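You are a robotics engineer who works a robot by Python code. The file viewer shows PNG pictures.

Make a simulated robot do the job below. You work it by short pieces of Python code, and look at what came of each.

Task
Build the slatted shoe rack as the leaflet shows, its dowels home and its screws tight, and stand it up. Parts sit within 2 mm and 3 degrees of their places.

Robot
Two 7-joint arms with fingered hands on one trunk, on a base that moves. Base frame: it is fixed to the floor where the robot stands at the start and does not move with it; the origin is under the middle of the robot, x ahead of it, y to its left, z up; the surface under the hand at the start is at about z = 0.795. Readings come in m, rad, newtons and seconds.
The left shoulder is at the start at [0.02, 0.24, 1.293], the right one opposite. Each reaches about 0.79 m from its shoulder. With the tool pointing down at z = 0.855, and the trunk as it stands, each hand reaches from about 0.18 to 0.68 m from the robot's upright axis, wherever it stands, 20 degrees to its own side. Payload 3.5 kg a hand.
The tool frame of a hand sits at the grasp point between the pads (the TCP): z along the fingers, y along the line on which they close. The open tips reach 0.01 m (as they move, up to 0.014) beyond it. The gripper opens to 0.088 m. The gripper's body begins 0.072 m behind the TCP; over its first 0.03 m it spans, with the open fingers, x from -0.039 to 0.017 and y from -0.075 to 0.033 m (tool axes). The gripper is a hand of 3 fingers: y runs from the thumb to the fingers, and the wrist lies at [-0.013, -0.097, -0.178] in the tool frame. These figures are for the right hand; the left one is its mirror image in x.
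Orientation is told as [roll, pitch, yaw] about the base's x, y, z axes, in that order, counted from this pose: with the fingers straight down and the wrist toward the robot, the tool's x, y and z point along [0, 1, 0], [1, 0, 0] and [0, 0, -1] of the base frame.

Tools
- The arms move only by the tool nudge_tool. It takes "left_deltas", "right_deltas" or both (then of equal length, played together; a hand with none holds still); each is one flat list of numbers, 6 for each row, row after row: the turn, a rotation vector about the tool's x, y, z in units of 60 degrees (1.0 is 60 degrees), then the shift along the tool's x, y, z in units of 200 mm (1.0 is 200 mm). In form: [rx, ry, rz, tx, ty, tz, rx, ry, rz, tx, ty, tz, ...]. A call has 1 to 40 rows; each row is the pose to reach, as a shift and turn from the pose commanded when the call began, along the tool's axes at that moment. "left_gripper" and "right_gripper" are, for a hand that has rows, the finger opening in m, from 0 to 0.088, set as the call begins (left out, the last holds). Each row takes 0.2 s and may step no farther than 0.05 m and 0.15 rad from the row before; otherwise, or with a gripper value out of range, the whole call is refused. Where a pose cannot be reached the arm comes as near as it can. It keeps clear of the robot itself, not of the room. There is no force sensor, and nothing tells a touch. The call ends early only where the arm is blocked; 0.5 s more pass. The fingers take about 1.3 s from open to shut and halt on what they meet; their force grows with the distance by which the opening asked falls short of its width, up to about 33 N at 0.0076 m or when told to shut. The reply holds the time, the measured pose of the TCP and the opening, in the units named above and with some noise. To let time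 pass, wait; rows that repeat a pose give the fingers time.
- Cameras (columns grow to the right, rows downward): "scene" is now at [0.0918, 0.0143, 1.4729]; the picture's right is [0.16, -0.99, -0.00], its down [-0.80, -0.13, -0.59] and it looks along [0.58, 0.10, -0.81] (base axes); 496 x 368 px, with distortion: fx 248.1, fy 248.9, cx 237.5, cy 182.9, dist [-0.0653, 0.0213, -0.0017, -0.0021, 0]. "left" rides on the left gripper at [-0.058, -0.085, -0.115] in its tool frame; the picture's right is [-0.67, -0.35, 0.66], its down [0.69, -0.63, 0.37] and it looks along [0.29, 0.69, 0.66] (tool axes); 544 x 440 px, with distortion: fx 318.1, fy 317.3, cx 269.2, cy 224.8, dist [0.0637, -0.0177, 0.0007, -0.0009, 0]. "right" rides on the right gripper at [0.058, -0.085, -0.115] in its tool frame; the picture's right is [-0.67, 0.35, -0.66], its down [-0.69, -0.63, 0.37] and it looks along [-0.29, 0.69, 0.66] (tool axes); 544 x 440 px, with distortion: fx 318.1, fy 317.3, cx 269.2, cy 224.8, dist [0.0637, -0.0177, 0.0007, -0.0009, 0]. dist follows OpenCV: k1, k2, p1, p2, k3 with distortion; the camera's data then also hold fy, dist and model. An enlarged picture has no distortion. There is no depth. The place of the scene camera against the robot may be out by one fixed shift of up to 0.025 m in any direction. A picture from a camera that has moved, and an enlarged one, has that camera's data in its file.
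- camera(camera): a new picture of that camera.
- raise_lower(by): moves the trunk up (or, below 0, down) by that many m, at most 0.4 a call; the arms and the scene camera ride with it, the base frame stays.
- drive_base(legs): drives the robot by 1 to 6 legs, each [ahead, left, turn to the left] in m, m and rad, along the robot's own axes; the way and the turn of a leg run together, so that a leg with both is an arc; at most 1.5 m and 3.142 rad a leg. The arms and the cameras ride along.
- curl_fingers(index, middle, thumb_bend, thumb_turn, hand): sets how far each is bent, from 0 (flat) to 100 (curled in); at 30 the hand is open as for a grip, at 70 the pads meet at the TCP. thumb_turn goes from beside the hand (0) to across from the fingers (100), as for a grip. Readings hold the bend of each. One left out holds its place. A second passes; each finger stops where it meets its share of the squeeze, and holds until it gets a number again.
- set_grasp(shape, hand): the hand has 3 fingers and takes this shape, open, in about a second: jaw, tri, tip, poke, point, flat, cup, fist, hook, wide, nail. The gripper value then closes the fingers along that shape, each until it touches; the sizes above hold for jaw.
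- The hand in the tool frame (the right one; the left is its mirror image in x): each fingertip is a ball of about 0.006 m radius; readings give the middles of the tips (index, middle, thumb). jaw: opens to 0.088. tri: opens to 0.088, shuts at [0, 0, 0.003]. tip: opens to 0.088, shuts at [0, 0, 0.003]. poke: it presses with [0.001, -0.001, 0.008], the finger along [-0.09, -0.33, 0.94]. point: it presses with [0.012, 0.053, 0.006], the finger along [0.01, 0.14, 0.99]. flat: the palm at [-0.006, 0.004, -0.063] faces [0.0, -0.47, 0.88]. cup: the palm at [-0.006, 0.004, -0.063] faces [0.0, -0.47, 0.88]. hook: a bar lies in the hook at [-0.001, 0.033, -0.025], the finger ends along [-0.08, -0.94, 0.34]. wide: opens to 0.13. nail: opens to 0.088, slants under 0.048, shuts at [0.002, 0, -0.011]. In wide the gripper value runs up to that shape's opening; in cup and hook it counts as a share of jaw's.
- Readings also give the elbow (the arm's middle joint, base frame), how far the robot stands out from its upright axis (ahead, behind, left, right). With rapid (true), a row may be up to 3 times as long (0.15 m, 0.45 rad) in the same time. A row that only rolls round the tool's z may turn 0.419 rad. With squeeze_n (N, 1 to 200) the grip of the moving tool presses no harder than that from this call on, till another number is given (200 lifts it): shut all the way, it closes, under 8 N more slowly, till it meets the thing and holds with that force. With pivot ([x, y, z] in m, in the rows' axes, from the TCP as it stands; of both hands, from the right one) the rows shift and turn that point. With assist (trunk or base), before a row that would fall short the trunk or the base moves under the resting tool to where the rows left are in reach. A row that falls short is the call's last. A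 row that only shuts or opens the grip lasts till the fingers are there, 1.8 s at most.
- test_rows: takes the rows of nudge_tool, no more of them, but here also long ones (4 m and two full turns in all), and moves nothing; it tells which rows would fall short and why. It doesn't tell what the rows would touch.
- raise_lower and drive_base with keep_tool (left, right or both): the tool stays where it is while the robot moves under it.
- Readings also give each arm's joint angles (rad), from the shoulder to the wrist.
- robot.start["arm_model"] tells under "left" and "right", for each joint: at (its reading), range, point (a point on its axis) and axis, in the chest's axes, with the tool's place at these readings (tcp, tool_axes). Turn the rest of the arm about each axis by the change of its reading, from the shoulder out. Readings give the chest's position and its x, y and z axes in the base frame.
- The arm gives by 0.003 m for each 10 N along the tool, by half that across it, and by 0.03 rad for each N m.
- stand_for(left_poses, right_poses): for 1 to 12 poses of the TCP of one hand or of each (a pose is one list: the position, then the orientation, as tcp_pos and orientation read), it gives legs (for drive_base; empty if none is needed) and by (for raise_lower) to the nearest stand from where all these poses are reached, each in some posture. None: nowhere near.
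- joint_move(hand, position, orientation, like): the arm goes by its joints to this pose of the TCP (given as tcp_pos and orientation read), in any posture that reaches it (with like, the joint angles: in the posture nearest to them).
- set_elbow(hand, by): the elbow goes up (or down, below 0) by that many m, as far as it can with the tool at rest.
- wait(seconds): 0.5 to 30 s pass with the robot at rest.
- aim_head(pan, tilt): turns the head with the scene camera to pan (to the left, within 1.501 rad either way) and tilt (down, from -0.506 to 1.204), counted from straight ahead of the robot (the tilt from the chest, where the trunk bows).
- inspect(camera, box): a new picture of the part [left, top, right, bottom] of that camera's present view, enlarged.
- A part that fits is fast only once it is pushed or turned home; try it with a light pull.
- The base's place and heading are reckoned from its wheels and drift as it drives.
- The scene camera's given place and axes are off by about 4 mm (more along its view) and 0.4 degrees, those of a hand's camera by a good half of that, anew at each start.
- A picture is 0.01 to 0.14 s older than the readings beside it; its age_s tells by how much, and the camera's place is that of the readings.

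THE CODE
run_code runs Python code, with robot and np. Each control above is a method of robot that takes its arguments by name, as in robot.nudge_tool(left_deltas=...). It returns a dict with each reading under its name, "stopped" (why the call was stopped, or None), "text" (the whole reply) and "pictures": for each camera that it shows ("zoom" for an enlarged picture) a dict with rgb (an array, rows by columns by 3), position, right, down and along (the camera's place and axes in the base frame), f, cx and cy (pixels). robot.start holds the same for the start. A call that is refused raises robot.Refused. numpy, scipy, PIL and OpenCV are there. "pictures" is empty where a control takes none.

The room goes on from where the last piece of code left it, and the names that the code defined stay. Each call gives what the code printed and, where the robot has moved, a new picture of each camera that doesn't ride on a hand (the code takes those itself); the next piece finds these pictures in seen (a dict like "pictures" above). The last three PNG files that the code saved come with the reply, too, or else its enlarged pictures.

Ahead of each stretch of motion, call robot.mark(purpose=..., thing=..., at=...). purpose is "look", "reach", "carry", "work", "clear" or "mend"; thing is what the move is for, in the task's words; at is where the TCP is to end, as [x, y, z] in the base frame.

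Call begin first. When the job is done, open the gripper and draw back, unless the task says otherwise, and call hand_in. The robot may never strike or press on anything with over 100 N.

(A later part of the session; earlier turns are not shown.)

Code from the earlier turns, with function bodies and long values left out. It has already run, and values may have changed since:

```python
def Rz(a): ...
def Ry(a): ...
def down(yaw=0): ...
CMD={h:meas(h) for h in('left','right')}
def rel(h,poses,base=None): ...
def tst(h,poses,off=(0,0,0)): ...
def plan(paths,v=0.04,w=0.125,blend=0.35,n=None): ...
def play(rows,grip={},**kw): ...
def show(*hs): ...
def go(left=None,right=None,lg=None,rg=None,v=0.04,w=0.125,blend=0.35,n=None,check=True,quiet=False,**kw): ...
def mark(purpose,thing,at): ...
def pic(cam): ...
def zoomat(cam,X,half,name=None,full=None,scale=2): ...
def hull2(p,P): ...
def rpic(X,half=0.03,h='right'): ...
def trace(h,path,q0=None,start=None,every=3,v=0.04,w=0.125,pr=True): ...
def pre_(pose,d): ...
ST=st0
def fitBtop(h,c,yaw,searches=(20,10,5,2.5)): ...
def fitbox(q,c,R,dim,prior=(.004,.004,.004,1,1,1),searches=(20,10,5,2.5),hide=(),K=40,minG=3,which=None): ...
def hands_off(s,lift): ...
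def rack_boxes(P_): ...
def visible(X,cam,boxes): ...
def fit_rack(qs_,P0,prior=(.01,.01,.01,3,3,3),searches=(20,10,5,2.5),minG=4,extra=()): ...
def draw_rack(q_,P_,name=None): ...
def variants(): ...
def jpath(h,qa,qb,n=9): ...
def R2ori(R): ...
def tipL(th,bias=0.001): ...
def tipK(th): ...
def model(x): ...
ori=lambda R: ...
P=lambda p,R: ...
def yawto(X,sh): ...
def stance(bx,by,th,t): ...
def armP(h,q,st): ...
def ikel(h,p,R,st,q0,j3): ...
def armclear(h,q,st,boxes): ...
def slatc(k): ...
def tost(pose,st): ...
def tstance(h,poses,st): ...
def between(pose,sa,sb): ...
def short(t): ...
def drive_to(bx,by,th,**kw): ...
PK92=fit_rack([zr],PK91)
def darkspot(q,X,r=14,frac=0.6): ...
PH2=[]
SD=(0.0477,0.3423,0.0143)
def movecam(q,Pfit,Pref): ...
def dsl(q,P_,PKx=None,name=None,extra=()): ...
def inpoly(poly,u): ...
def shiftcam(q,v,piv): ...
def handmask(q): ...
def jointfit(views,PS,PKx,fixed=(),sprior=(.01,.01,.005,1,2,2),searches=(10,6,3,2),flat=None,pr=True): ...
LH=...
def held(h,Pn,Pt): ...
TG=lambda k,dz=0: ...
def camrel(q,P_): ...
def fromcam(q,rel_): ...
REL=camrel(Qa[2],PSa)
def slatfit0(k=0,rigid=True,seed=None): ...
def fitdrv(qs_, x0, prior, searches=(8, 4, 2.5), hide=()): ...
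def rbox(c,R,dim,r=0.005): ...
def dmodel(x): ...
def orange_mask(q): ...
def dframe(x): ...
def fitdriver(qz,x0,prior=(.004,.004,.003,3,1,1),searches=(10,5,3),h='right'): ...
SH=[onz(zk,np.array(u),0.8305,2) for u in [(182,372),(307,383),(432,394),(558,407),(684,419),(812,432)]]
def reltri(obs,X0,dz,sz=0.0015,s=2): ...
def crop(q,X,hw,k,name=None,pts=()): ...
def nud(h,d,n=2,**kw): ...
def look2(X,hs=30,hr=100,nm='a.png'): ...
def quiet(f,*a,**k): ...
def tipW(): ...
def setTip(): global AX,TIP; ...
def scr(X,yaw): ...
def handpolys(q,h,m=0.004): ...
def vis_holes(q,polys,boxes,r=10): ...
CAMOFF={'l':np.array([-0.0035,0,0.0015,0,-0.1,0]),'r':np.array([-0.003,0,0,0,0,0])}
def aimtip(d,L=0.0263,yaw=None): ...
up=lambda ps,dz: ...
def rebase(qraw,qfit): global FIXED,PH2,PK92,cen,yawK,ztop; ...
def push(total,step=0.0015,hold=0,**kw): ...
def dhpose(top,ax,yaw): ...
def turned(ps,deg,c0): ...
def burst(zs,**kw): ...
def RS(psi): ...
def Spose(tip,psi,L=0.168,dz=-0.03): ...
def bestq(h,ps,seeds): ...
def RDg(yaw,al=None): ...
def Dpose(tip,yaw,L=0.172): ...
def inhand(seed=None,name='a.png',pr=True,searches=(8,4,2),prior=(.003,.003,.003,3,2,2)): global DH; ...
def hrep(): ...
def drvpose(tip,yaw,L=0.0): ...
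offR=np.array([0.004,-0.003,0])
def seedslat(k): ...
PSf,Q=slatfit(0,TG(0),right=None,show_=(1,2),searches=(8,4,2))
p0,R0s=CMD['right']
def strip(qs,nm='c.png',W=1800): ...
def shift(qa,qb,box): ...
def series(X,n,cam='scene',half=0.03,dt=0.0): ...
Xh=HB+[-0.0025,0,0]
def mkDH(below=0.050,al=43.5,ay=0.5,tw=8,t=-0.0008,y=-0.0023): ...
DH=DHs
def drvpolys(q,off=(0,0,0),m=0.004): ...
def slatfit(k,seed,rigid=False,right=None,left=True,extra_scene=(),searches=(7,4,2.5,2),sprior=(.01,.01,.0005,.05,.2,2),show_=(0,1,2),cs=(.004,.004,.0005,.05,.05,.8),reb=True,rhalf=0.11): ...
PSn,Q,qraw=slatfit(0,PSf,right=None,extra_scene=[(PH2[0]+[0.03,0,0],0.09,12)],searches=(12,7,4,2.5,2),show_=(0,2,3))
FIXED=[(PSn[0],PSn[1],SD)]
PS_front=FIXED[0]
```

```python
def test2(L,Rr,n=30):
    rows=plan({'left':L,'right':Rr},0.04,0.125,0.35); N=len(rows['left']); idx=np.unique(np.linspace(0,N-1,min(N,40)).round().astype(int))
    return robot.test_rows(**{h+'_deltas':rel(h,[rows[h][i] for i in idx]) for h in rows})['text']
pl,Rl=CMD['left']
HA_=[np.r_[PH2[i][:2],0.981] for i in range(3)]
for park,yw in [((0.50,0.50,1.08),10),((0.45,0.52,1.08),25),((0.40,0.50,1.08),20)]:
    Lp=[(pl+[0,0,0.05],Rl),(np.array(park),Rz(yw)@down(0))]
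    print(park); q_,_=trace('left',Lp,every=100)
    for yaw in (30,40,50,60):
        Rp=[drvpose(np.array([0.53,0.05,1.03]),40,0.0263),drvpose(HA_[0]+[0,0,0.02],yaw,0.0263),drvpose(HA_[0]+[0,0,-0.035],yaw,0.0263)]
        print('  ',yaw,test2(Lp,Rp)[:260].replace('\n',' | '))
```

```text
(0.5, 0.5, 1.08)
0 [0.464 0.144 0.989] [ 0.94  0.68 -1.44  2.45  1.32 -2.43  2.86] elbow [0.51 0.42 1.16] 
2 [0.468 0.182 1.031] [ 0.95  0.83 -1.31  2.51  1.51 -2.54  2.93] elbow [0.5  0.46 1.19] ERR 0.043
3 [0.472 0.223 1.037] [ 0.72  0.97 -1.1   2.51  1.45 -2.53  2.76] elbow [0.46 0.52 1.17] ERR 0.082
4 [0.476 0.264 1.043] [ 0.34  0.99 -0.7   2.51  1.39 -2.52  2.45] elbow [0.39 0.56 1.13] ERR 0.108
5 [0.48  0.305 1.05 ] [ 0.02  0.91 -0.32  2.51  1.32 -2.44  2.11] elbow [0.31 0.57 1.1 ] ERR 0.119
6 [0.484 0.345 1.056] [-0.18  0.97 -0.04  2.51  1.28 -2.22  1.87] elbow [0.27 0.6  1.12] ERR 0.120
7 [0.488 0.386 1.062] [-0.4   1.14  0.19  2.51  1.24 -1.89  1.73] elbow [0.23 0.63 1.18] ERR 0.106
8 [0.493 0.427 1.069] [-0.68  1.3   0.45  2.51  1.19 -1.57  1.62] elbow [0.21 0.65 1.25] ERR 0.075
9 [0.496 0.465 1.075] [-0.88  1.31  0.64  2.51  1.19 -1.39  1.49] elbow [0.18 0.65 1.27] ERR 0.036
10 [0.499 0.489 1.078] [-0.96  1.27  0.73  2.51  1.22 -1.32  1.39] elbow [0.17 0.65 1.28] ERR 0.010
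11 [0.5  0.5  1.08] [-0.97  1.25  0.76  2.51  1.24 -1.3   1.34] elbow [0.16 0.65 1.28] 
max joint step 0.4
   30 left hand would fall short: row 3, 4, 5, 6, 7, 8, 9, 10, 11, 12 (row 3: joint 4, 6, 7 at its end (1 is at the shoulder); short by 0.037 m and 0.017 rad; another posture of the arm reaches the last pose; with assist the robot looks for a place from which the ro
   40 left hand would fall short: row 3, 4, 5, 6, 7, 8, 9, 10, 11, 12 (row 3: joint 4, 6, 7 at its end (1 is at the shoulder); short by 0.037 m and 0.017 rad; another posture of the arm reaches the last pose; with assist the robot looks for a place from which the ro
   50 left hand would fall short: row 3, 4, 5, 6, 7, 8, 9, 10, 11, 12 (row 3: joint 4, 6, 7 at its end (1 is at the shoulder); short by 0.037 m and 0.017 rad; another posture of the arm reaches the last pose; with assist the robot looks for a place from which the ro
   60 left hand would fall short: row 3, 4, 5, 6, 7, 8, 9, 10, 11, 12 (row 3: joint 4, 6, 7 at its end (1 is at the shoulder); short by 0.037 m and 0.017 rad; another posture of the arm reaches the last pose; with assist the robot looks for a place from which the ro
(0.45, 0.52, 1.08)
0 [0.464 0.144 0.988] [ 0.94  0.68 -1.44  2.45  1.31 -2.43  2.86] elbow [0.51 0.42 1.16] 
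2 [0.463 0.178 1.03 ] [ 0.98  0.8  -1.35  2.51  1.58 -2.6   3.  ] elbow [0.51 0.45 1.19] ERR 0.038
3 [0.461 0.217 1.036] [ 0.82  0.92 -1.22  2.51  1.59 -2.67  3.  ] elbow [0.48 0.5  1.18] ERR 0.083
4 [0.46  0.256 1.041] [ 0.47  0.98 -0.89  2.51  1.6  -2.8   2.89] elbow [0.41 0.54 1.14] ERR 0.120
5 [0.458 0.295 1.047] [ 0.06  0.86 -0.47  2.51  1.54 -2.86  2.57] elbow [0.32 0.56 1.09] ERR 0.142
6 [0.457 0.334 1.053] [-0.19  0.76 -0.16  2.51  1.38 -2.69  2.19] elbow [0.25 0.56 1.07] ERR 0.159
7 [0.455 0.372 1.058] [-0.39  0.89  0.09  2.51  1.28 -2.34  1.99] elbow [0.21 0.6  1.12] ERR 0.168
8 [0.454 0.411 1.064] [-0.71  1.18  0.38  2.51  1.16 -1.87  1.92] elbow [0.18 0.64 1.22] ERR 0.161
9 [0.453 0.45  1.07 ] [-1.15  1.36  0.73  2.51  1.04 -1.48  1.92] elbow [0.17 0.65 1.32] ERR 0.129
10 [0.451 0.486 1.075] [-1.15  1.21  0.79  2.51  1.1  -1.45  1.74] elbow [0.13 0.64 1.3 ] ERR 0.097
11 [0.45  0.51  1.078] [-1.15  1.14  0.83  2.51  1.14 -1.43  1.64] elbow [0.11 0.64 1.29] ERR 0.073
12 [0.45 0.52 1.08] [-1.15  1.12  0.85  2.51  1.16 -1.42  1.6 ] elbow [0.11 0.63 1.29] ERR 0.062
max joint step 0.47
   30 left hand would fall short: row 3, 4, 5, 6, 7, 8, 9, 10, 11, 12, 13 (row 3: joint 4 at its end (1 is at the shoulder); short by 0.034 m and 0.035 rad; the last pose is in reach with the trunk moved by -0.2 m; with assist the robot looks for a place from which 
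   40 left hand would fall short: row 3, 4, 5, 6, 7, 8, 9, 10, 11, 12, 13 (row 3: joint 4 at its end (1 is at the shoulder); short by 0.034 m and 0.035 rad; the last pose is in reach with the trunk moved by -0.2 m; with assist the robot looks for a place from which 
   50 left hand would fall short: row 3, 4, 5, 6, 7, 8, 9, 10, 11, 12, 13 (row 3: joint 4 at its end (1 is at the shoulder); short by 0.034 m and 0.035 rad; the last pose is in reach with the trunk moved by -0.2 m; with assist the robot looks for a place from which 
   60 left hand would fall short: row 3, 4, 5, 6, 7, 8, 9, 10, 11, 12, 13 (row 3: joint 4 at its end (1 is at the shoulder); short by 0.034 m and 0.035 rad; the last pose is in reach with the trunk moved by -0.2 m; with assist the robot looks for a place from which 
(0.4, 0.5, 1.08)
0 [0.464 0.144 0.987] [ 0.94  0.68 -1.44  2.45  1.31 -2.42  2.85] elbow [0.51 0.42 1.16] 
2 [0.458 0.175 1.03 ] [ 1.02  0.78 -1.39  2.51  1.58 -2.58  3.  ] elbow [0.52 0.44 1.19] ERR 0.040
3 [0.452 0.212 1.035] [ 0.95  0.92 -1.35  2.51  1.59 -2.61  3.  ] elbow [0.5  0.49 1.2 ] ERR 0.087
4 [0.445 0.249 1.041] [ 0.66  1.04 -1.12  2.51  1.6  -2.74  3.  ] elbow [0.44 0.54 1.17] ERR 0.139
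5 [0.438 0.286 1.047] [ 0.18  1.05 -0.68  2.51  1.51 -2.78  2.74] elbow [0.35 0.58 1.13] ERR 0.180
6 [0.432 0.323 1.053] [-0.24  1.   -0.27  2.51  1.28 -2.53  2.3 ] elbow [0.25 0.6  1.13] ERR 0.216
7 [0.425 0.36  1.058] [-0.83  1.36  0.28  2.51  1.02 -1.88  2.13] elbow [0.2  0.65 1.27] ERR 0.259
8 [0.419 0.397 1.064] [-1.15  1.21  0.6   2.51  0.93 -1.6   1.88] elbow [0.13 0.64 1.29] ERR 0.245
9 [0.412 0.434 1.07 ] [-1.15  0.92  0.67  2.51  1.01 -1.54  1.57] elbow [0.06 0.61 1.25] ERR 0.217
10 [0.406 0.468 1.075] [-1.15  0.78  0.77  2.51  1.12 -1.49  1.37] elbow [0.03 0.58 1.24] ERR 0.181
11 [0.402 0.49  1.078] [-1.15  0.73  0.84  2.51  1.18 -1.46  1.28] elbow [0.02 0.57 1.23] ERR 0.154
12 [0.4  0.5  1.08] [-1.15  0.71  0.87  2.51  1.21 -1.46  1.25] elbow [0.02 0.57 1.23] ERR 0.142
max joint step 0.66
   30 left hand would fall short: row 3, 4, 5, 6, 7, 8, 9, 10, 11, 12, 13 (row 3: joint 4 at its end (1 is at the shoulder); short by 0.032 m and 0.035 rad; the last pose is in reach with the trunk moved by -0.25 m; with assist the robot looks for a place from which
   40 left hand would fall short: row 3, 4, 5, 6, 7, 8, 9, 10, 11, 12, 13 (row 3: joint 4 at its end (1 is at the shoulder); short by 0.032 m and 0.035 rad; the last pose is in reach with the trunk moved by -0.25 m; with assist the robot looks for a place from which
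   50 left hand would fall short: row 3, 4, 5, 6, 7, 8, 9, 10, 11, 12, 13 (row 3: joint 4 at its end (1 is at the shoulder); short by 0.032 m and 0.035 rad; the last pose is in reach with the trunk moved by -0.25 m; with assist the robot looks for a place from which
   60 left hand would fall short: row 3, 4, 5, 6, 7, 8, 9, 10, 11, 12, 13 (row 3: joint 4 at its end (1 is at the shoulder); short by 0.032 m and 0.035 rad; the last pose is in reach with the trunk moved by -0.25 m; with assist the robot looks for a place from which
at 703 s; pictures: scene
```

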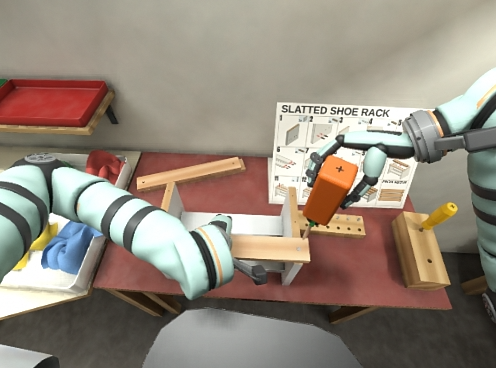

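```python
for park,yw,tl in [((0.62,0.50,1.10),10,0),((0.62,0.47,1.08),0,0),((0.64,0.45,1.06),-10,0),((0.60,0.52,1.06),0,0)]:
    Lp=[(pl+[0.005,0,0.035],Rl),(np.array([0.60,0.2,1.05]),Rl),(np.array(park),Rz(yw)@Ry(tl)@down(0))]
    print(park); q_,_=trace('left',Lp,every=100)
    for k,yaw in ((0,30),(0,40),(0,50),(2,40)):
        Rp=[drvpose(np.array([0.53,-0.02,1.01]),40,0.0),drvpose(np.array([0.53,0.0,1.03]),40,0.0263),drvpose(HA_[k]+[0,0,0.02],yaw,0.0263),drvpose(HA_[k]+[0,0,-0.035],yaw,0.0263)]
        print('  ',k,yaw,test2(Lp,Rp)[:330].replace('\n',' | '))
```

```text
(0.62, 0.5, 1.1)
0 [0.466 0.144 0.988] [ 0.94  0.68 -1.43  2.45  1.31 -2.41  2.84] elbow [0.51 0.42 1.16] 
13 [0.62 0.5  1.1 ] [ 0.55  2.05 -0.92  2.21  1.24 -0.81  1.51] elbow [0.3  0.62 1.42] 
max joint step 0.24
   0 30 every row is in reach | left fingertips at the last pose, as now bent (base frame): [[0.646, 0.501, 1.098], [0.645, 0.514, 1.098], [0.591, 0.496, 1.097]] | right fingertips at the last pose, as now bent (base frame): [[0.488, 0.314, 1.148], [0.497, 0.306, 1.136], [0.45, 0.281, 1.143]]
   0 40 every row is in reach | left fingertips at the last pose, as now bent (base frame): [[0.646, 0.501, 1.098], [0.645, 0.514, 1.098], [0.591, 0.496, 1.097]] | right fingertips at the last pose, as now bent (base frame): [[0.484, 0.316, 1.148], [0.494, 0.31, 1.136], [0.453, 0.278, 1.142]]
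   0 50 every row is in reach | left fingertips at the last pose, as now bent (base frame): [[0.646, 0.501, 1.098], [0.645, 0.514, 1.098], [0.591, 0.496, 1.097]] | right fingertips at the last pose, as now bent (base frame): [[0.48, 0.318, 1.148], [0.491, 0.314, 1.136], [0.456, 0.275, 1.142]]
   2 40 every row is in reach | left fingertips at the last pose, as now bent (base frame): [[0.646, 0.501, 1.098], [0.645, 0.514, 1.098], [0.591, 0.496, 1.097]] | right fingertips at the last pose, as now bent (base frame): [[0.62, 0.304, 1.147], [0.631, 0.297, 1.136], [0.589, 0.265, 1.142]]
(0.62, 0.47, 1.08)
0 [0.466 0.144 0.988] [ 0.94  0.68 -1.43  2.45  1.31 -2.42  2.84] elbow [0.51 0.42 1.16] 
12 [0.62 0.47 1.08] [ 0.52  1.98 -0.91  2.22  1.16 -0.75  1.4 ] elbow [0.32 0.62 1.4 ] 
max joint step 0.24
   0 30 every row is in reach | left fingertips at the last pose, as now bent (base frame): [[0.646, 0.467, 1.078], [0.647, 0.48, 1.078], [0.591, 0.471, 1.078]] | right fingertips at the last pose, as now bent (base frame): [[0.488, 0.314, 1.148], [0.497, 0.306, 1.136], [0.45, 0.281, 1.143]]
   0 40 every row is in reach | left fingertips at the last pose, as now bent (base frame): [[0.646, 0.467, 1.078], [0.647, 0.48, 1.078], [0.591, 0.471, 1.078]] | right fingertips at the last pose, as now bent (base frame): [[0.484, 0.316, 1.148], [0.494, 0.31, 1.136], [0.453, 0.278, 1.142]]
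   0 50 every row is in reach | left fingertips at the last pose, as now bent (base frame): [[0.646, 0.467, 1.078], [0.647, 0.48, 1.078], [0.591, 0.471, 1.078]] | right fingertips at the last pose, as now bent (base frame): [[0.48, 0.318, 1.148], [0.491, 0.314, 1.136], [0.456, 0.275, 1.142]]
   2 40 every row is in reach | left fingertips at the last pose, as now bent (base frame): [[0.646, 0.467, 1.078], [0.647, 0.48, 1.078], [0.591, 0.471, 1.078]] | right fingertips at the last pose, as now bent (base frame): [[0.62, 0.304, 1.147], [0.631, 0.297, 1.136], [0.589, 0.265, 1.142]]
(0.64, 0.45, 1.06)
0 [0.466 0.144 0.988] [ 0.94  0.68 -1.43  2.45  1.3  -2.41  2.84] elbow [0.51 0.42 1.16] 
12 [0.64 0.45 1.06] [ 0.54  1.85 -0.9   2.13  1.21 -0.7   1.14] elbow [0.34 0.63 1.37] 
max joint step 0.23
   0 30 every row is in reach | left fingertips at the last pose, as now bent (base frame): [[0.665, 0.442, 1.058], [0.668, 0.455, 1.058], [0.612, 0.455, 1.058]] | right fingertips at the last pose, as now bent (base frame): [[0.488, 0.314, 1.148], [0.497, 0.306, 1.136], [0.45, 0.281, 1.143]]
   0 40 every row is in reach | left fingertips at the last pose, as now bent (base frame): [[0.665, 0.442, 1.058], [0.668, 0.455, 1.058], [0.612, 0.455, 1.058]] | right fingertips at the last pose, as now bent (base frame): [[0.484, 0.316, 1.148], [0.494, 0.31, 1.136], [0.453, 0.278, 1.142]]
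   0 50 every row is in reach | left fingertips at the last pose, as now bent (base frame): [[0.665, 0.442, 1.058], [0.668, 0.455, 1.058], [0.612, 0.455, 1.058]] | right fingertips at the last pose, as now bent (base frame): [[0.48, 0.318, 1.148], [0.491, 0.314, 1.136], [0.456, 0.275, 1.142]]
   2 40 every row is in reach | left fingertips at the last pose, as now bent (base frame): [[0.665, 0.442, 1.058], [0.668, 0.455, 1.058], [0.612, 0.455, 1.058]] | right fingertips at the last pose, as now bent (base frame): [[0.62, 0.304, 1.147], [0.631, 0.297, 1.136], [0.589, 0.265, 1.142]]
(0.6, 0.52, 1.06)
0 [0.466 0.144 0.988] [ 0.94  0.68 -1.43  2.45  1.31 -2.42  2.85] elbow [0.51 0.42 1.16] 
13 [0.6  0.52 1.06] [ 0.41  2.08 -1.    2.17  0.98 -0.46  1.38] elbow [0.3  0.62 1.42] 
max joint step 0.25
   0 30 every row is in reach | left fingertips at the last pose, as now bent (base frame): [[0.626, 0.516, 1.058], [0.627, 0.529, 1.058], [0.571, 0.52, 1.057]] | right fingertips at the last pose, as now bent (base frame): [[0.488, 0.314, 1.148], [0.497, 0.306, 1.136], [0.45, 0.281, 1.143]]
   0 40 every row is in reach | left fingertips at the last pose, as now bent (base frame): [[0.626, 0.516, 1.058], [0.627, 0.529, 1.058], [0.571, 0.52, 1.057]] | right fingertips at the last pose, as now bent (base frame): [[0.484, 0.316, 1.148], [0.494, 0.31, 1.136], [0.453, 0.278, 1.142]]
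   0 50 every row is in reach | left fingertips at the last pose, as now bent (base frame): [[0.626, 0.516, 1.058], [0.627, 0.529, 1.058], [0.571, 0.52, 1.057]] | right fingertips at the last pose, as now bent (base frame): [[0.48, 0.318, 1.148], [0.491, 0.314, 1.136], [0.456, 0.275, 1.142]]
   2 40 every row is in reach | left fingertips at the last pose, as now bent (base frame): [[0.626, 0.516, 1.058], [0.627, 0.529, 1.058], [0.571, 0.52, 1.057]] | right fingertips at the last pose, as now bent (base frame): [[0.62, 0.304, 1.147], [0.631, 0.297, 1.136], [0.589, 0.265, 1.142]]
at 703 s; pictures: scene
```

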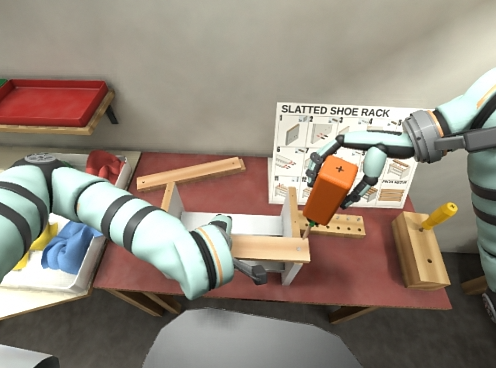

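```python
PARK=(np.array([0.63,0.45,1.05]),down(0))
offB=np.array([0.006,-0.004,0])
pr_,Rr_=CMD['right']; t0=tipW()
Rp=[drvpose(np.array([0.53,-0.06,1.005]),32),drvpose(SH[1]+offB+[0,0,0.10],22),drvpose(SH[1]+offB+[0,0,0.014],20)]
trace('right',Rp,every=3)
Lp=[(pl+[0.002,0,0.035],Rl),(np.array([0.60,0.21,1.04]),Rl),PARK]
print(test2(Lp,Rp)[:200])
```

```text
0 [ 0.467 -0.014  1.175] [ 0.61  0.53 -0.19  2.12  2.23 -1.97  1.19] elbow [ 0.3  -0.28  1.09] 
3 [ 0.546 -0.07   1.163] [ 0.65  0.52 -0.09  1.83  2.17 -2.    1.05] elbow [ 0.31 -0.28  1.1 ] 
6 [ 0.604 -0.119  1.085] [ 0.6   0.4   0.02  1.55  1.94 -1.96  0.77] elbow [ 0.31 -0.25  1.08] 
9 [ 0.605 -0.12   1.019] [ 0.52  0.3   0.06  1.46  1.8  -1.89  0.57] elbow [ 0.29 -0.23  1.06] 
max joint step 0.11
every row is in reach
left fingertips at the last pose, as now bent (base frame): [[0.656, 0.447, 1.048], [0.657, 0.46, 1.048], [0.601, 0.45, 1.048]]
right fingertips at the last pose, as now bent (ba
at 703 s; pictures: scene
```

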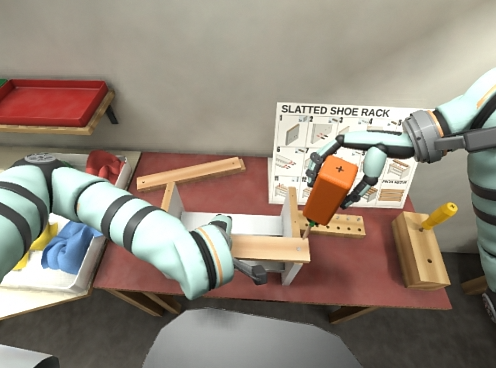

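```python
def both(L=None,Rr=None,lg=None,lhold=0,rhold=0,v=0.04,w=0.125,vr=None,**kw):
    rows={}
    if L is not None: rows['left']=[CMD['left']]*lhold+plan({'left':L},v,w,0.35)['left']
    if Rr is not None: rows['right']=[CMD['right']]*rhold+plan({'right':Rr},vr or v,w,0.35)['right']
    N=max(len(r) for r in rows.values())
    for h in rows: rows[h]=rows[h]+[rows[h][-1]]*(N-len(rows[h]))
    idx=np.unique(np.linspace(0,N-1,min(N,40)).round().astype(int)); t=robot.test_rows(**{h+'_deltas':rel(h,[rows[h][i] for i in idx]) for h in rows})['text']
    if 'fall short' in t: print(t); raise RuntimeError('not in reach')
    r=play(rows,{'left':lg} if lg is not None else {},**kw); show(*rows); return r
mark('reach','second screw for the front slat',Rp[-1][0])
both(Lp,Rp,lg=0.068,lhold=2,vr=0.03)
q=inhand(searches=(14,8,4,2)); hrep()
zk,qt=look2(SH[1]+[0,0,0.005],hs=45,hr=130,nm='b.png')
```

```text
left pos [0.629  0.4501 1.052 ] err mm [-1.   0.1  2. ] rot err deg [ 0.11  0.17 -0.06] w 0.0687 t 706.9
right pos [ 0.6059 -0.1176  1.0194] err mm [0.8 2.1 0.7] rot err deg [0.09 0.25 0.55] w 0.0354 t 706.9
  inliers [[(144, 144), (30, 37)]]
706.9 pinch below top 52.5 off t,y [-3.6 -2.4] alpha 43.80 ay 2.14 twist 16.0 tip [-121.9    4.   123.9] world tilt [0.2  1.63]
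split 900
at 707 s; pictures: scene, a.png, b.png
```

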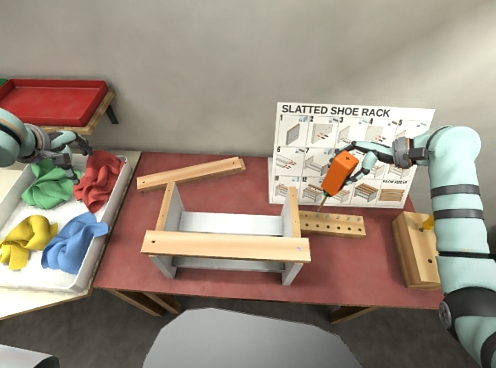

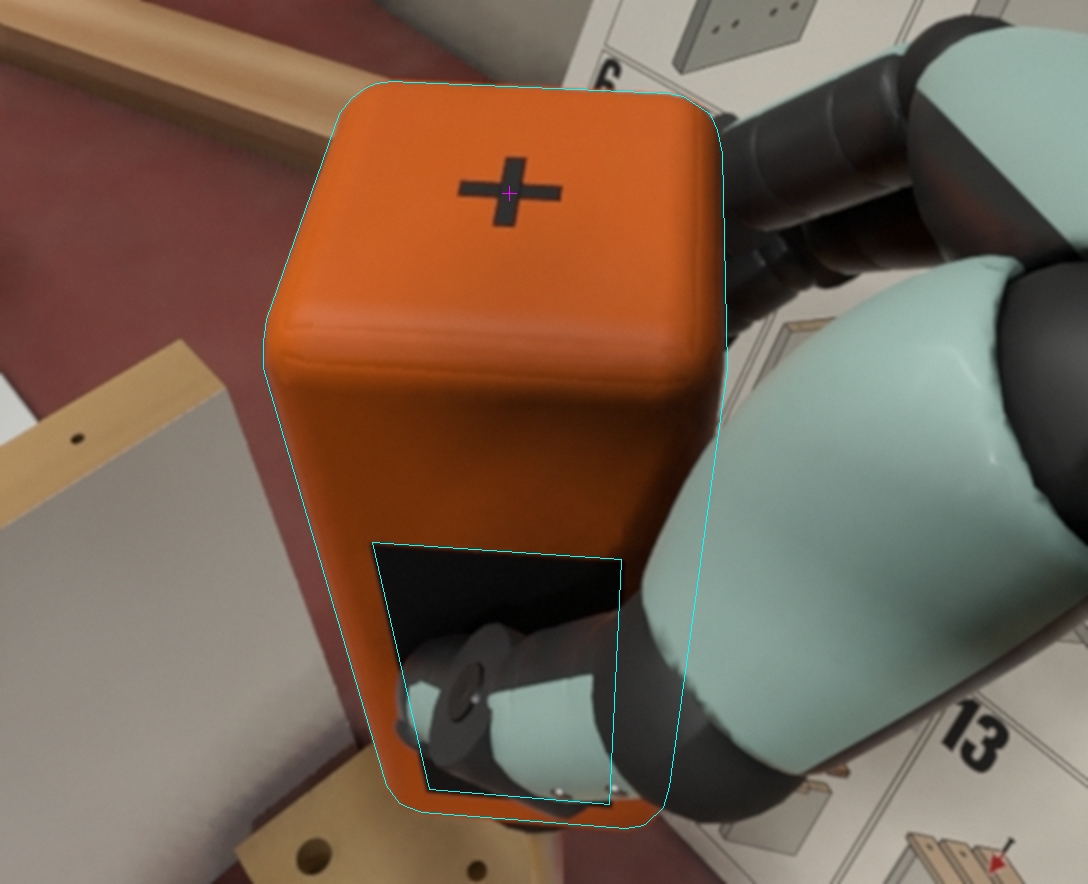

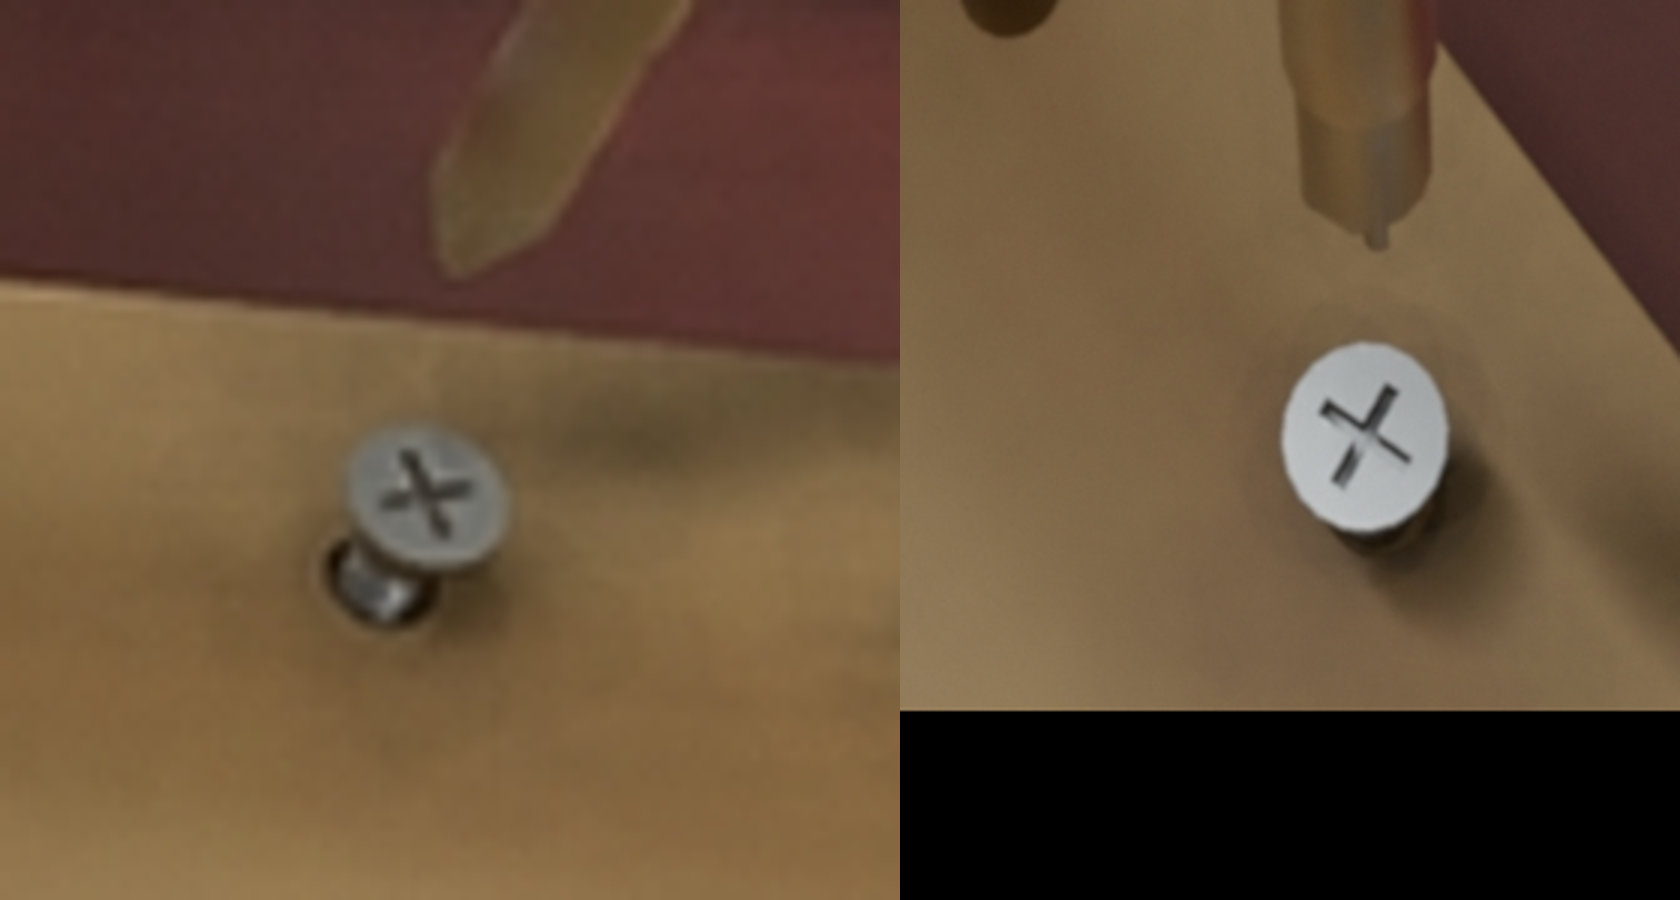

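```python
dl=reltri([(zk,(426,493),(463,268),6),(qt,(466,437),(470,226),6)],SH[1],0.014,sz=0.002,s=1)
PSn,Q,qraw=slatfit(0,PS_front[:2],left=False,extra_scene=[(PH2[0]+[0.03,0,0],0.09,12),(PH2[1]+[0.03,0,0],0.09,12),(PH2[4]+[0.03,0,0],0.09,12)],searches=(7,4,2.5,2),show_=(0,2)) if not FIXED.clear() else None
```

```text
delta mm [ 3.45  1.92 16.63] res [-0.6 -0.4  0.1  0.7  1.3]
inl 1571 / 1573 slat [0.4592 0.1455 0.974 ] rot [-0.01 -0.28 -0.06] {'s': [0.09, -0.12, -0.6, -0.01, -0.0, 0.05]}
holes used [1, 4, 1, 2, 2]
A err mm [0.4 0.5 0.3] B err mm [0.2 0.4 0.2]
at 707 s; pictures: a.png, b.png
```

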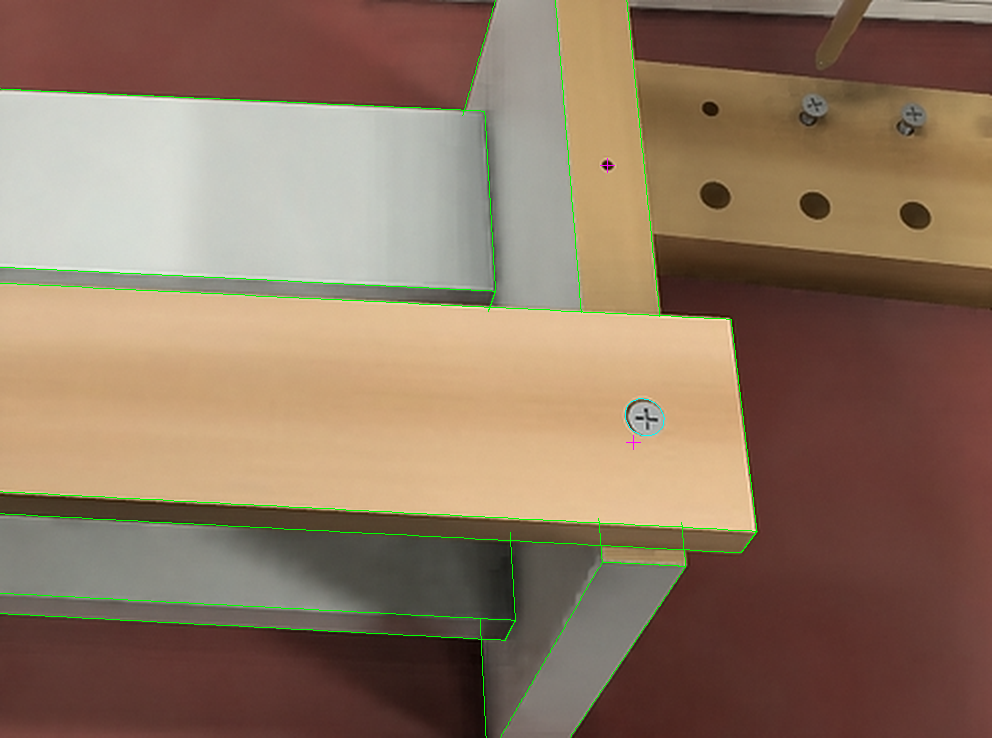

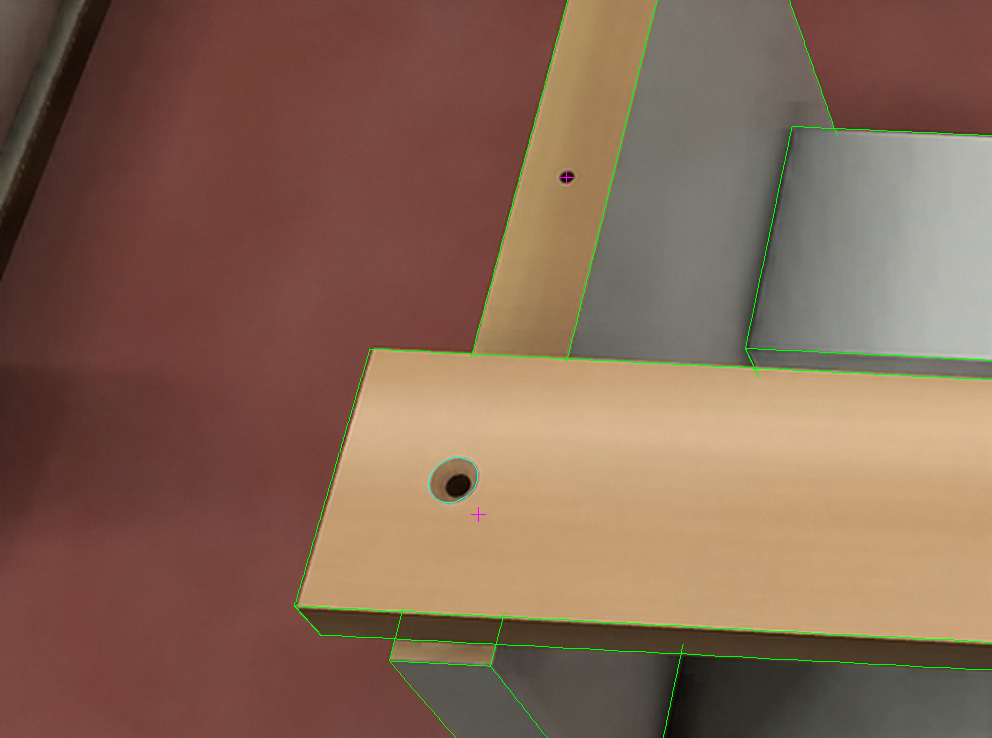

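```python
FIXED=[(PSn[0],PSn[1],SD)]; rebase(qraw,Q[0]); PS_front=FIXED[0]
go(right=[aimtip(-dl+[0,0,0.004],L=0)],n=3)
q=inhand(); hrep()
zk,qt=look2(SH[1]+[0,0,0.002],hs=30,hr=90,nm='b.png')
```

```text
rack moved [-0.1 -0.   0. ] yaw -5.76
right pos [ 0.6032 -0.1159  1.0074] err mm [1.  0.8 1.4] rot err deg [ 0.27  0.2  -0.04] w 0.0354 t 707.8
  inliers [[(143, 143), (36, 36)]]
707.8 pinch below top 52.6 off t,y [-3.6 -2.4] alpha 43.49 ay 2.19 twist 15.9 tip [-121.2    4.1  124.5] world tilt [-0.06  0.3 ]
split 900
at 708 s; pictures: scene, a.png, b.png
```

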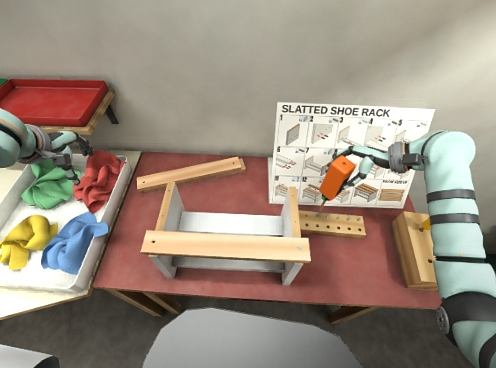

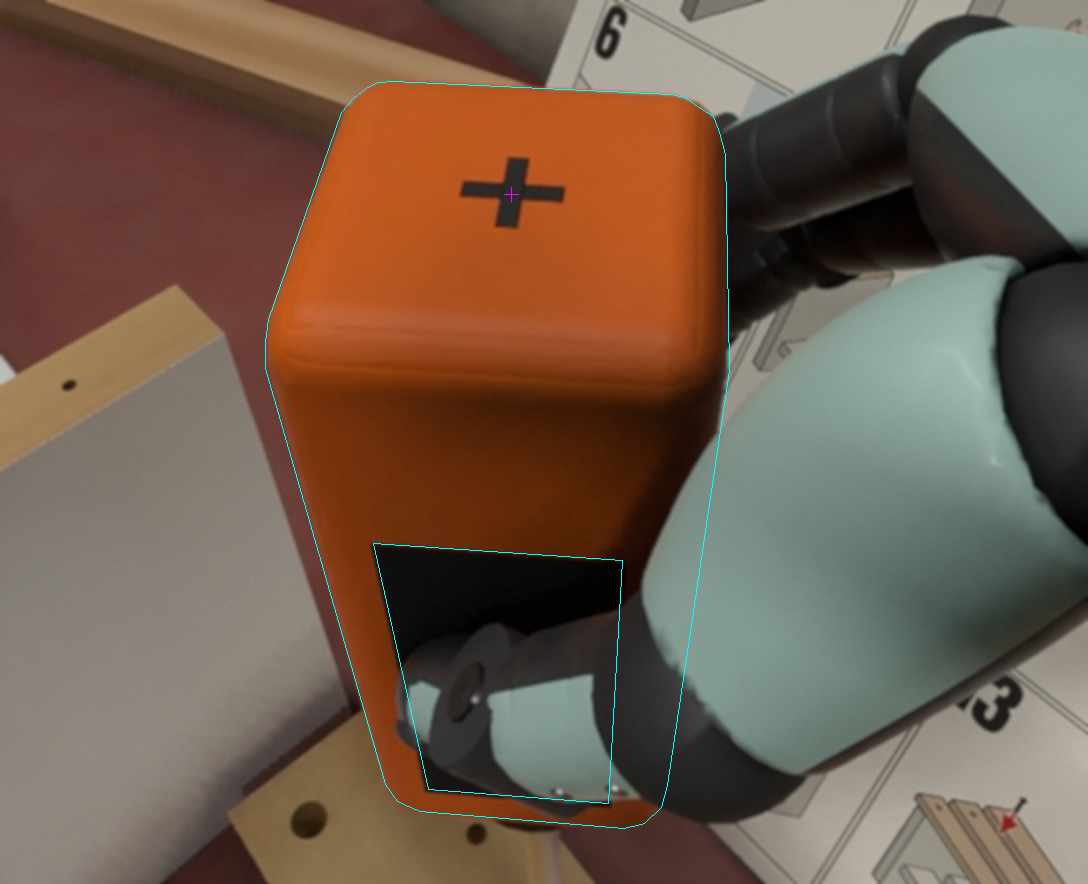

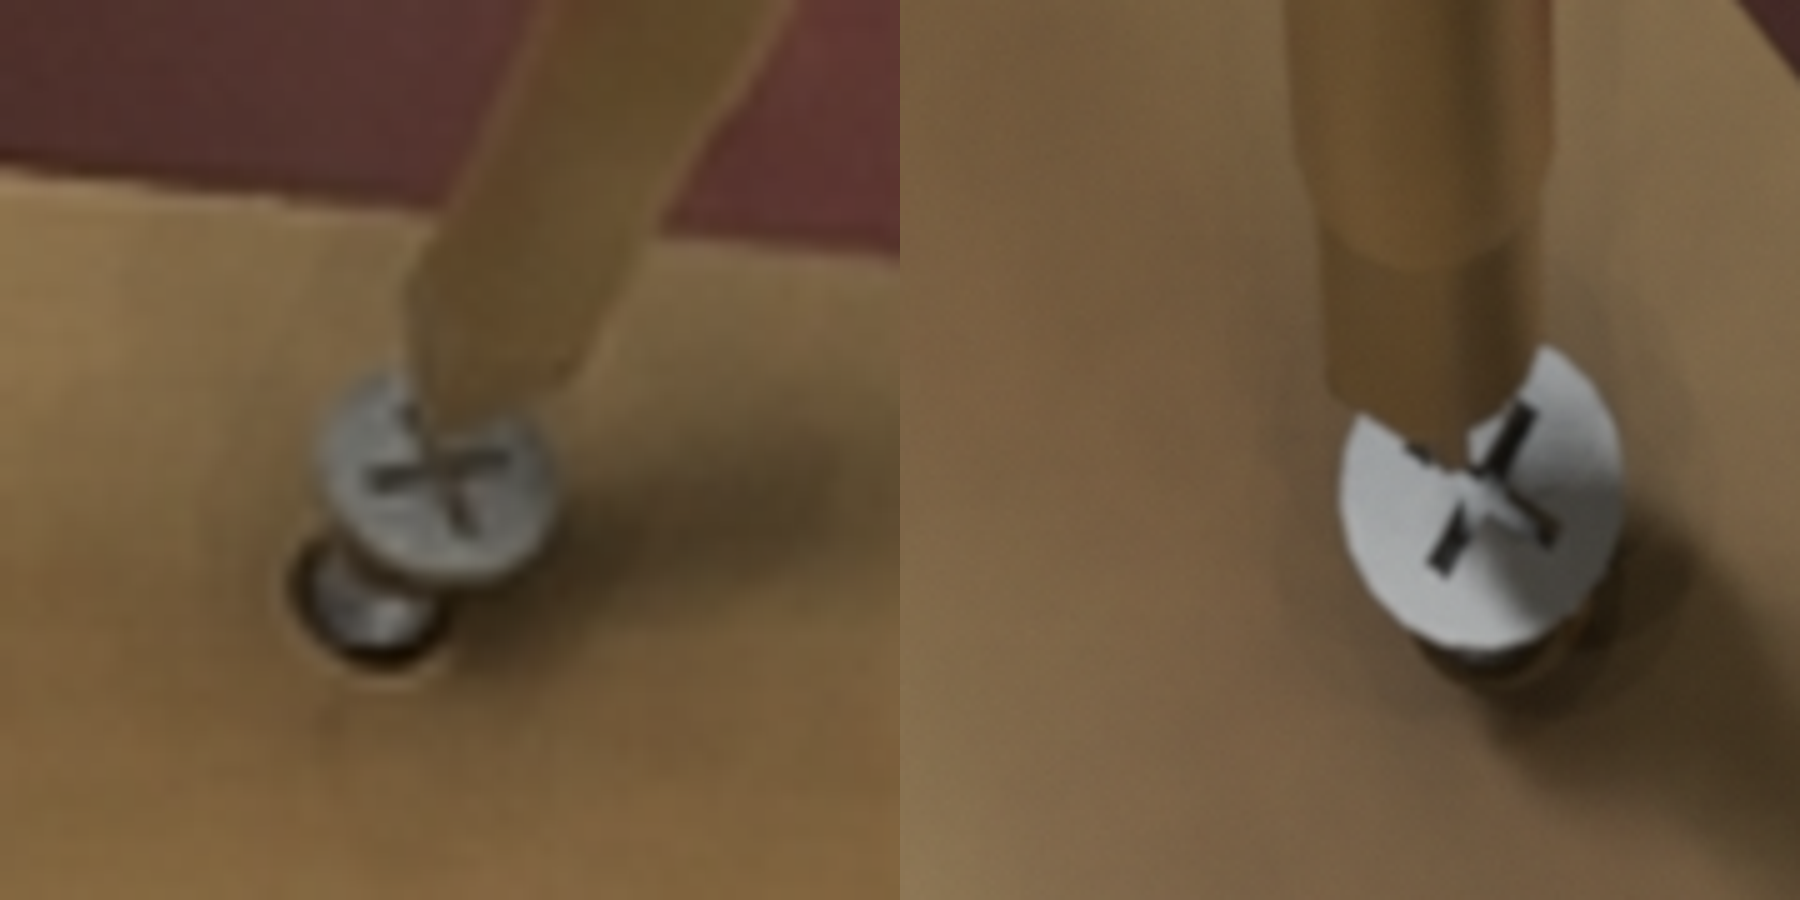

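```python
dl=reltri([(zk,(438,470),(449,438),7),(qt,(581,490),(538,442),7)],SH[1],0.004,sz=0.0015,s=1)
print('arm offset at block',np.round((tipW()-dl-SH[1])*1000,1))
p,R=CMD['right']
go(right=[(p-[dl[0],dl[1],dl[2]-0.001],R),(p-dl-[0,0,0.0042],R)],n=4)
q=inhand(); hrep()
zk,qt=look2(SH[1],hs=30,hr=90,nm='b.png')
```

```text
delta mm [-0.7   0.89  3.83] res [-0.3 -0.6 -0.1  0.5 -0.1]
arm offset at block [ 3.4 -1.8 -2.1]
right pos [ 0.6027 -0.1171  1.0005] err mm [-0.2  0.5  2.5] rot err deg [0.29 0.14 0.07] w 0.0361 t 709.1
  inliers [[(143, 144), (42, 42)]]
709.1 pinch below top 53.8 off t,y [-3.2 -2.2] alpha 43.92 ay 1.59 twist 14.4 tip [-121.1    2.5  123. ] world tilt [-0.48 -0.31]
split 900
at 710 s; pictures: scene, a.png, b.png
```

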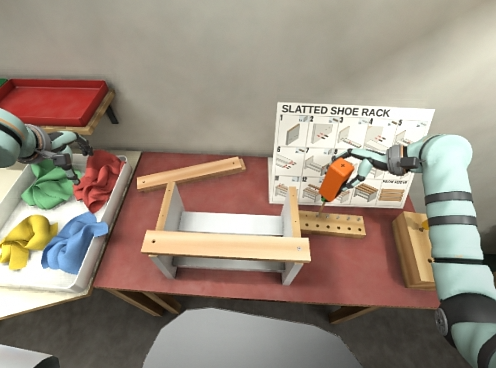

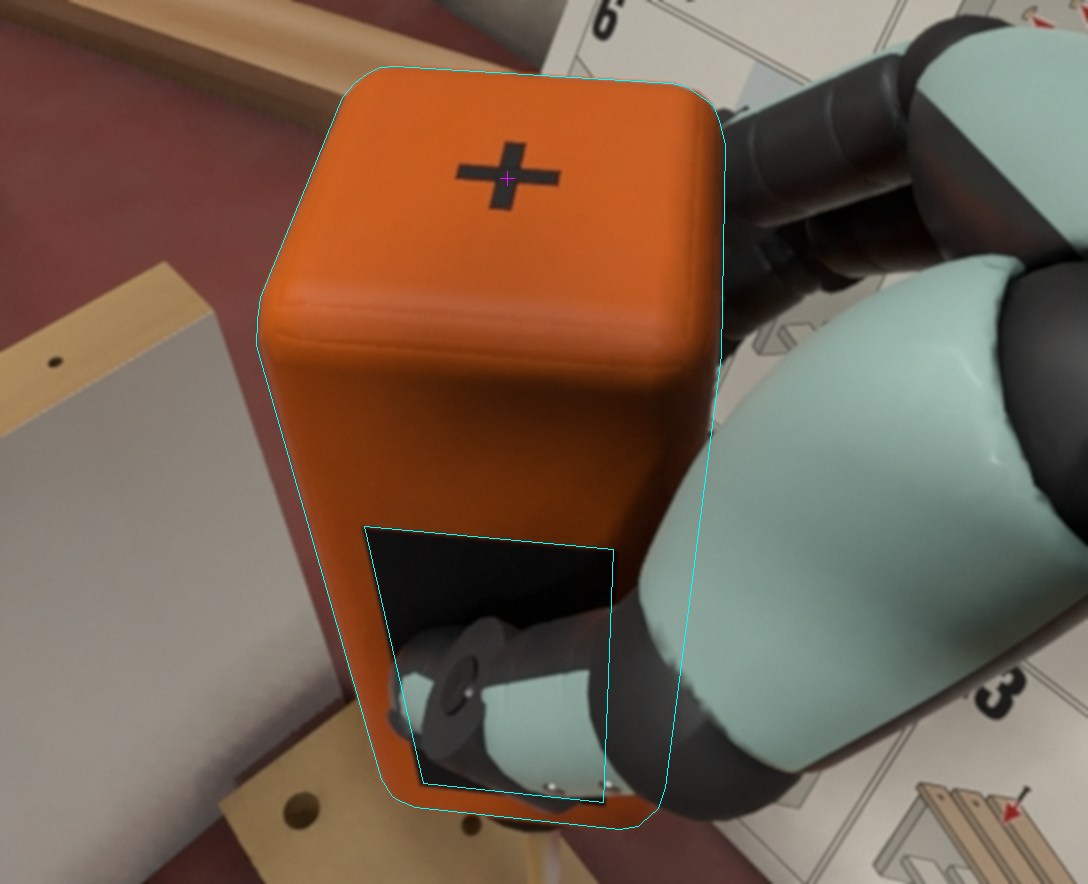

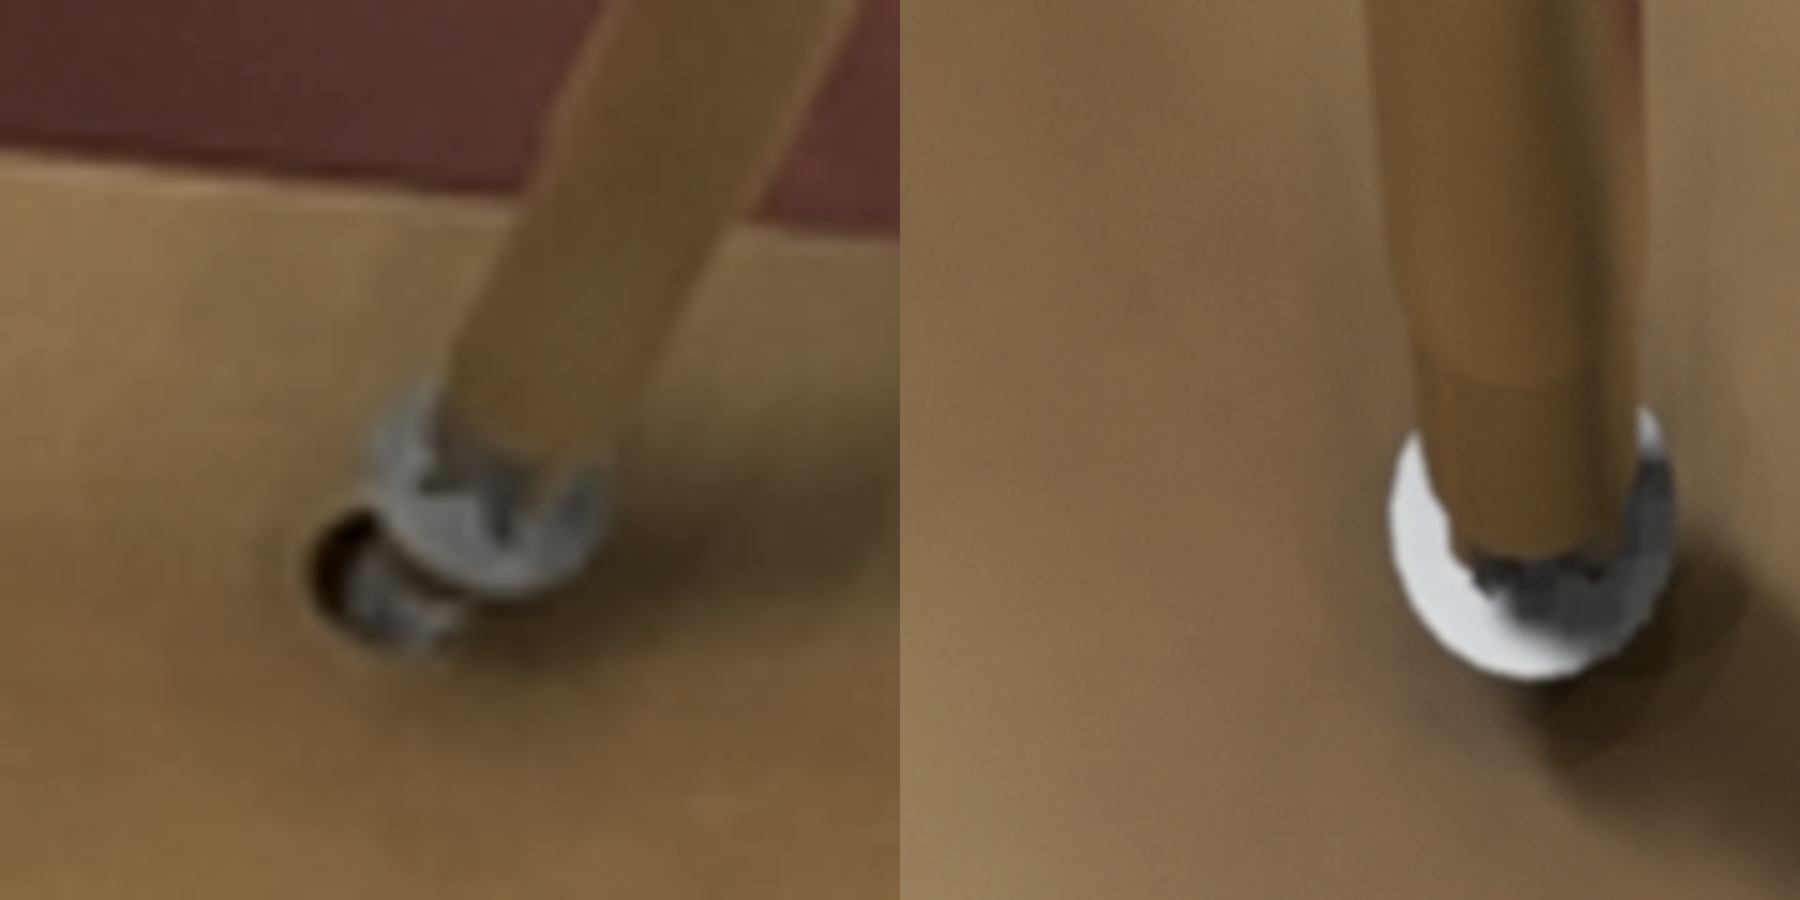

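```python
p,R=CMD['right']
mark('carry','second screw for the front slat',drvpose(np.r_[PH2[0][:2],0.995],40,0.0263)[0])
play({'right':[(p+[0,0.0005*min(1,z/10),z/1000],R) for z in (3,9,17,27,38)]}); show('right')
q=inhand(); hrep()
zk,qt=look2(SH[1]+[0,0,0.025],hs=75,hr=150,nm='b.png')
HA0_=PS_front[0]+PS_front[1]@[0,0.14975,0.00715]; print(HA0_)
offA=np.array([0.005,-0.003,0])
Rp=[drvpose(SH[1]+[0.003,0,0.20],22),drvpose(np.array([0.56,0.03,1.045]),32),drvpose(HA0_+offA+[0.01,-0.04,0.035],40,0.0263),drvpose(HA0_+offA+[0,0,0.012],40,0.0263)]
q_,_=trace('right',Rp,every=2); print(tst('right',Rp))
```

```text
right pos [ 0.6006 -0.1171  1.0361] err mm [-2.3 -0.   0.1] rot err deg [0.16 0.16 0.13] w 0.0355 t 711.1
  inliers [[(146, 146), (29, 37)]]
711.1 pinch below top 52.7 off t,y [-3.4 -2.2] alpha 43.29 ay 1.49 twist 15.5 tip [-120.6    2.2  125. ] world tilt [-0.78  0.26]
split 900
[0.4743 0.2945 0.9812]
0 [ 0.603 -0.117  1.049] [ 0.55  0.36  0.02  1.54  1.84 -1.92  0.69] elbow [ 0.3  -0.24  1.06] 
2 [ 0.603 -0.116  1.114] [ 0.64  0.45 -0.    1.61  1.97 -1.97  0.87] elbow [ 0.32 -0.27  1.09] 
4 [ 0.598 -0.101  1.189] [ 0.78  0.53 -0.05  1.66  2.1  -2.01  1.06] elbow [ 0.34 -0.28  1.13] 
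6 [ 0.579 -0.031  1.212] [ 0.85  0.47 -0.15  1.77  2.09 -1.98  1.18] elbow [ 0.36 -0.26  1.14] 
8 [0.557 0.044 1.217] [ 0.89  0.36 -0.27  1.85  2.01 -1.94  1.27] elbow [ 0.38 -0.23  1.14] 
10 [0.533 0.119 1.218] [ 0.93  0.22 -0.38  1.88  1.88 -1.9   1.35] elbow [ 0.39 -0.19  1.13] 
12 [0.509 0.194 1.217] [ 0.98  0.07 -0.49  1.86  1.74 -1.85  1.4 ] elbow [ 0.4  -0.13  1.13] 
14 [0.487 0.266 1.21 ] [ 1.01 -0.1  -0.59  1.78  1.58 -1.79  1.41] elbow [ 0.4  -0.08  1.14] 
16 [0.48  0.295 1.193] [ 0.98 -0.17 -0.64  1.73  1.49 -1.73  1.37] elbow [ 0.39 -0.06  1.13] 
max joint step 0.1
every row is in reach
at 711 s; pictures: scene, a.png, b.png
```

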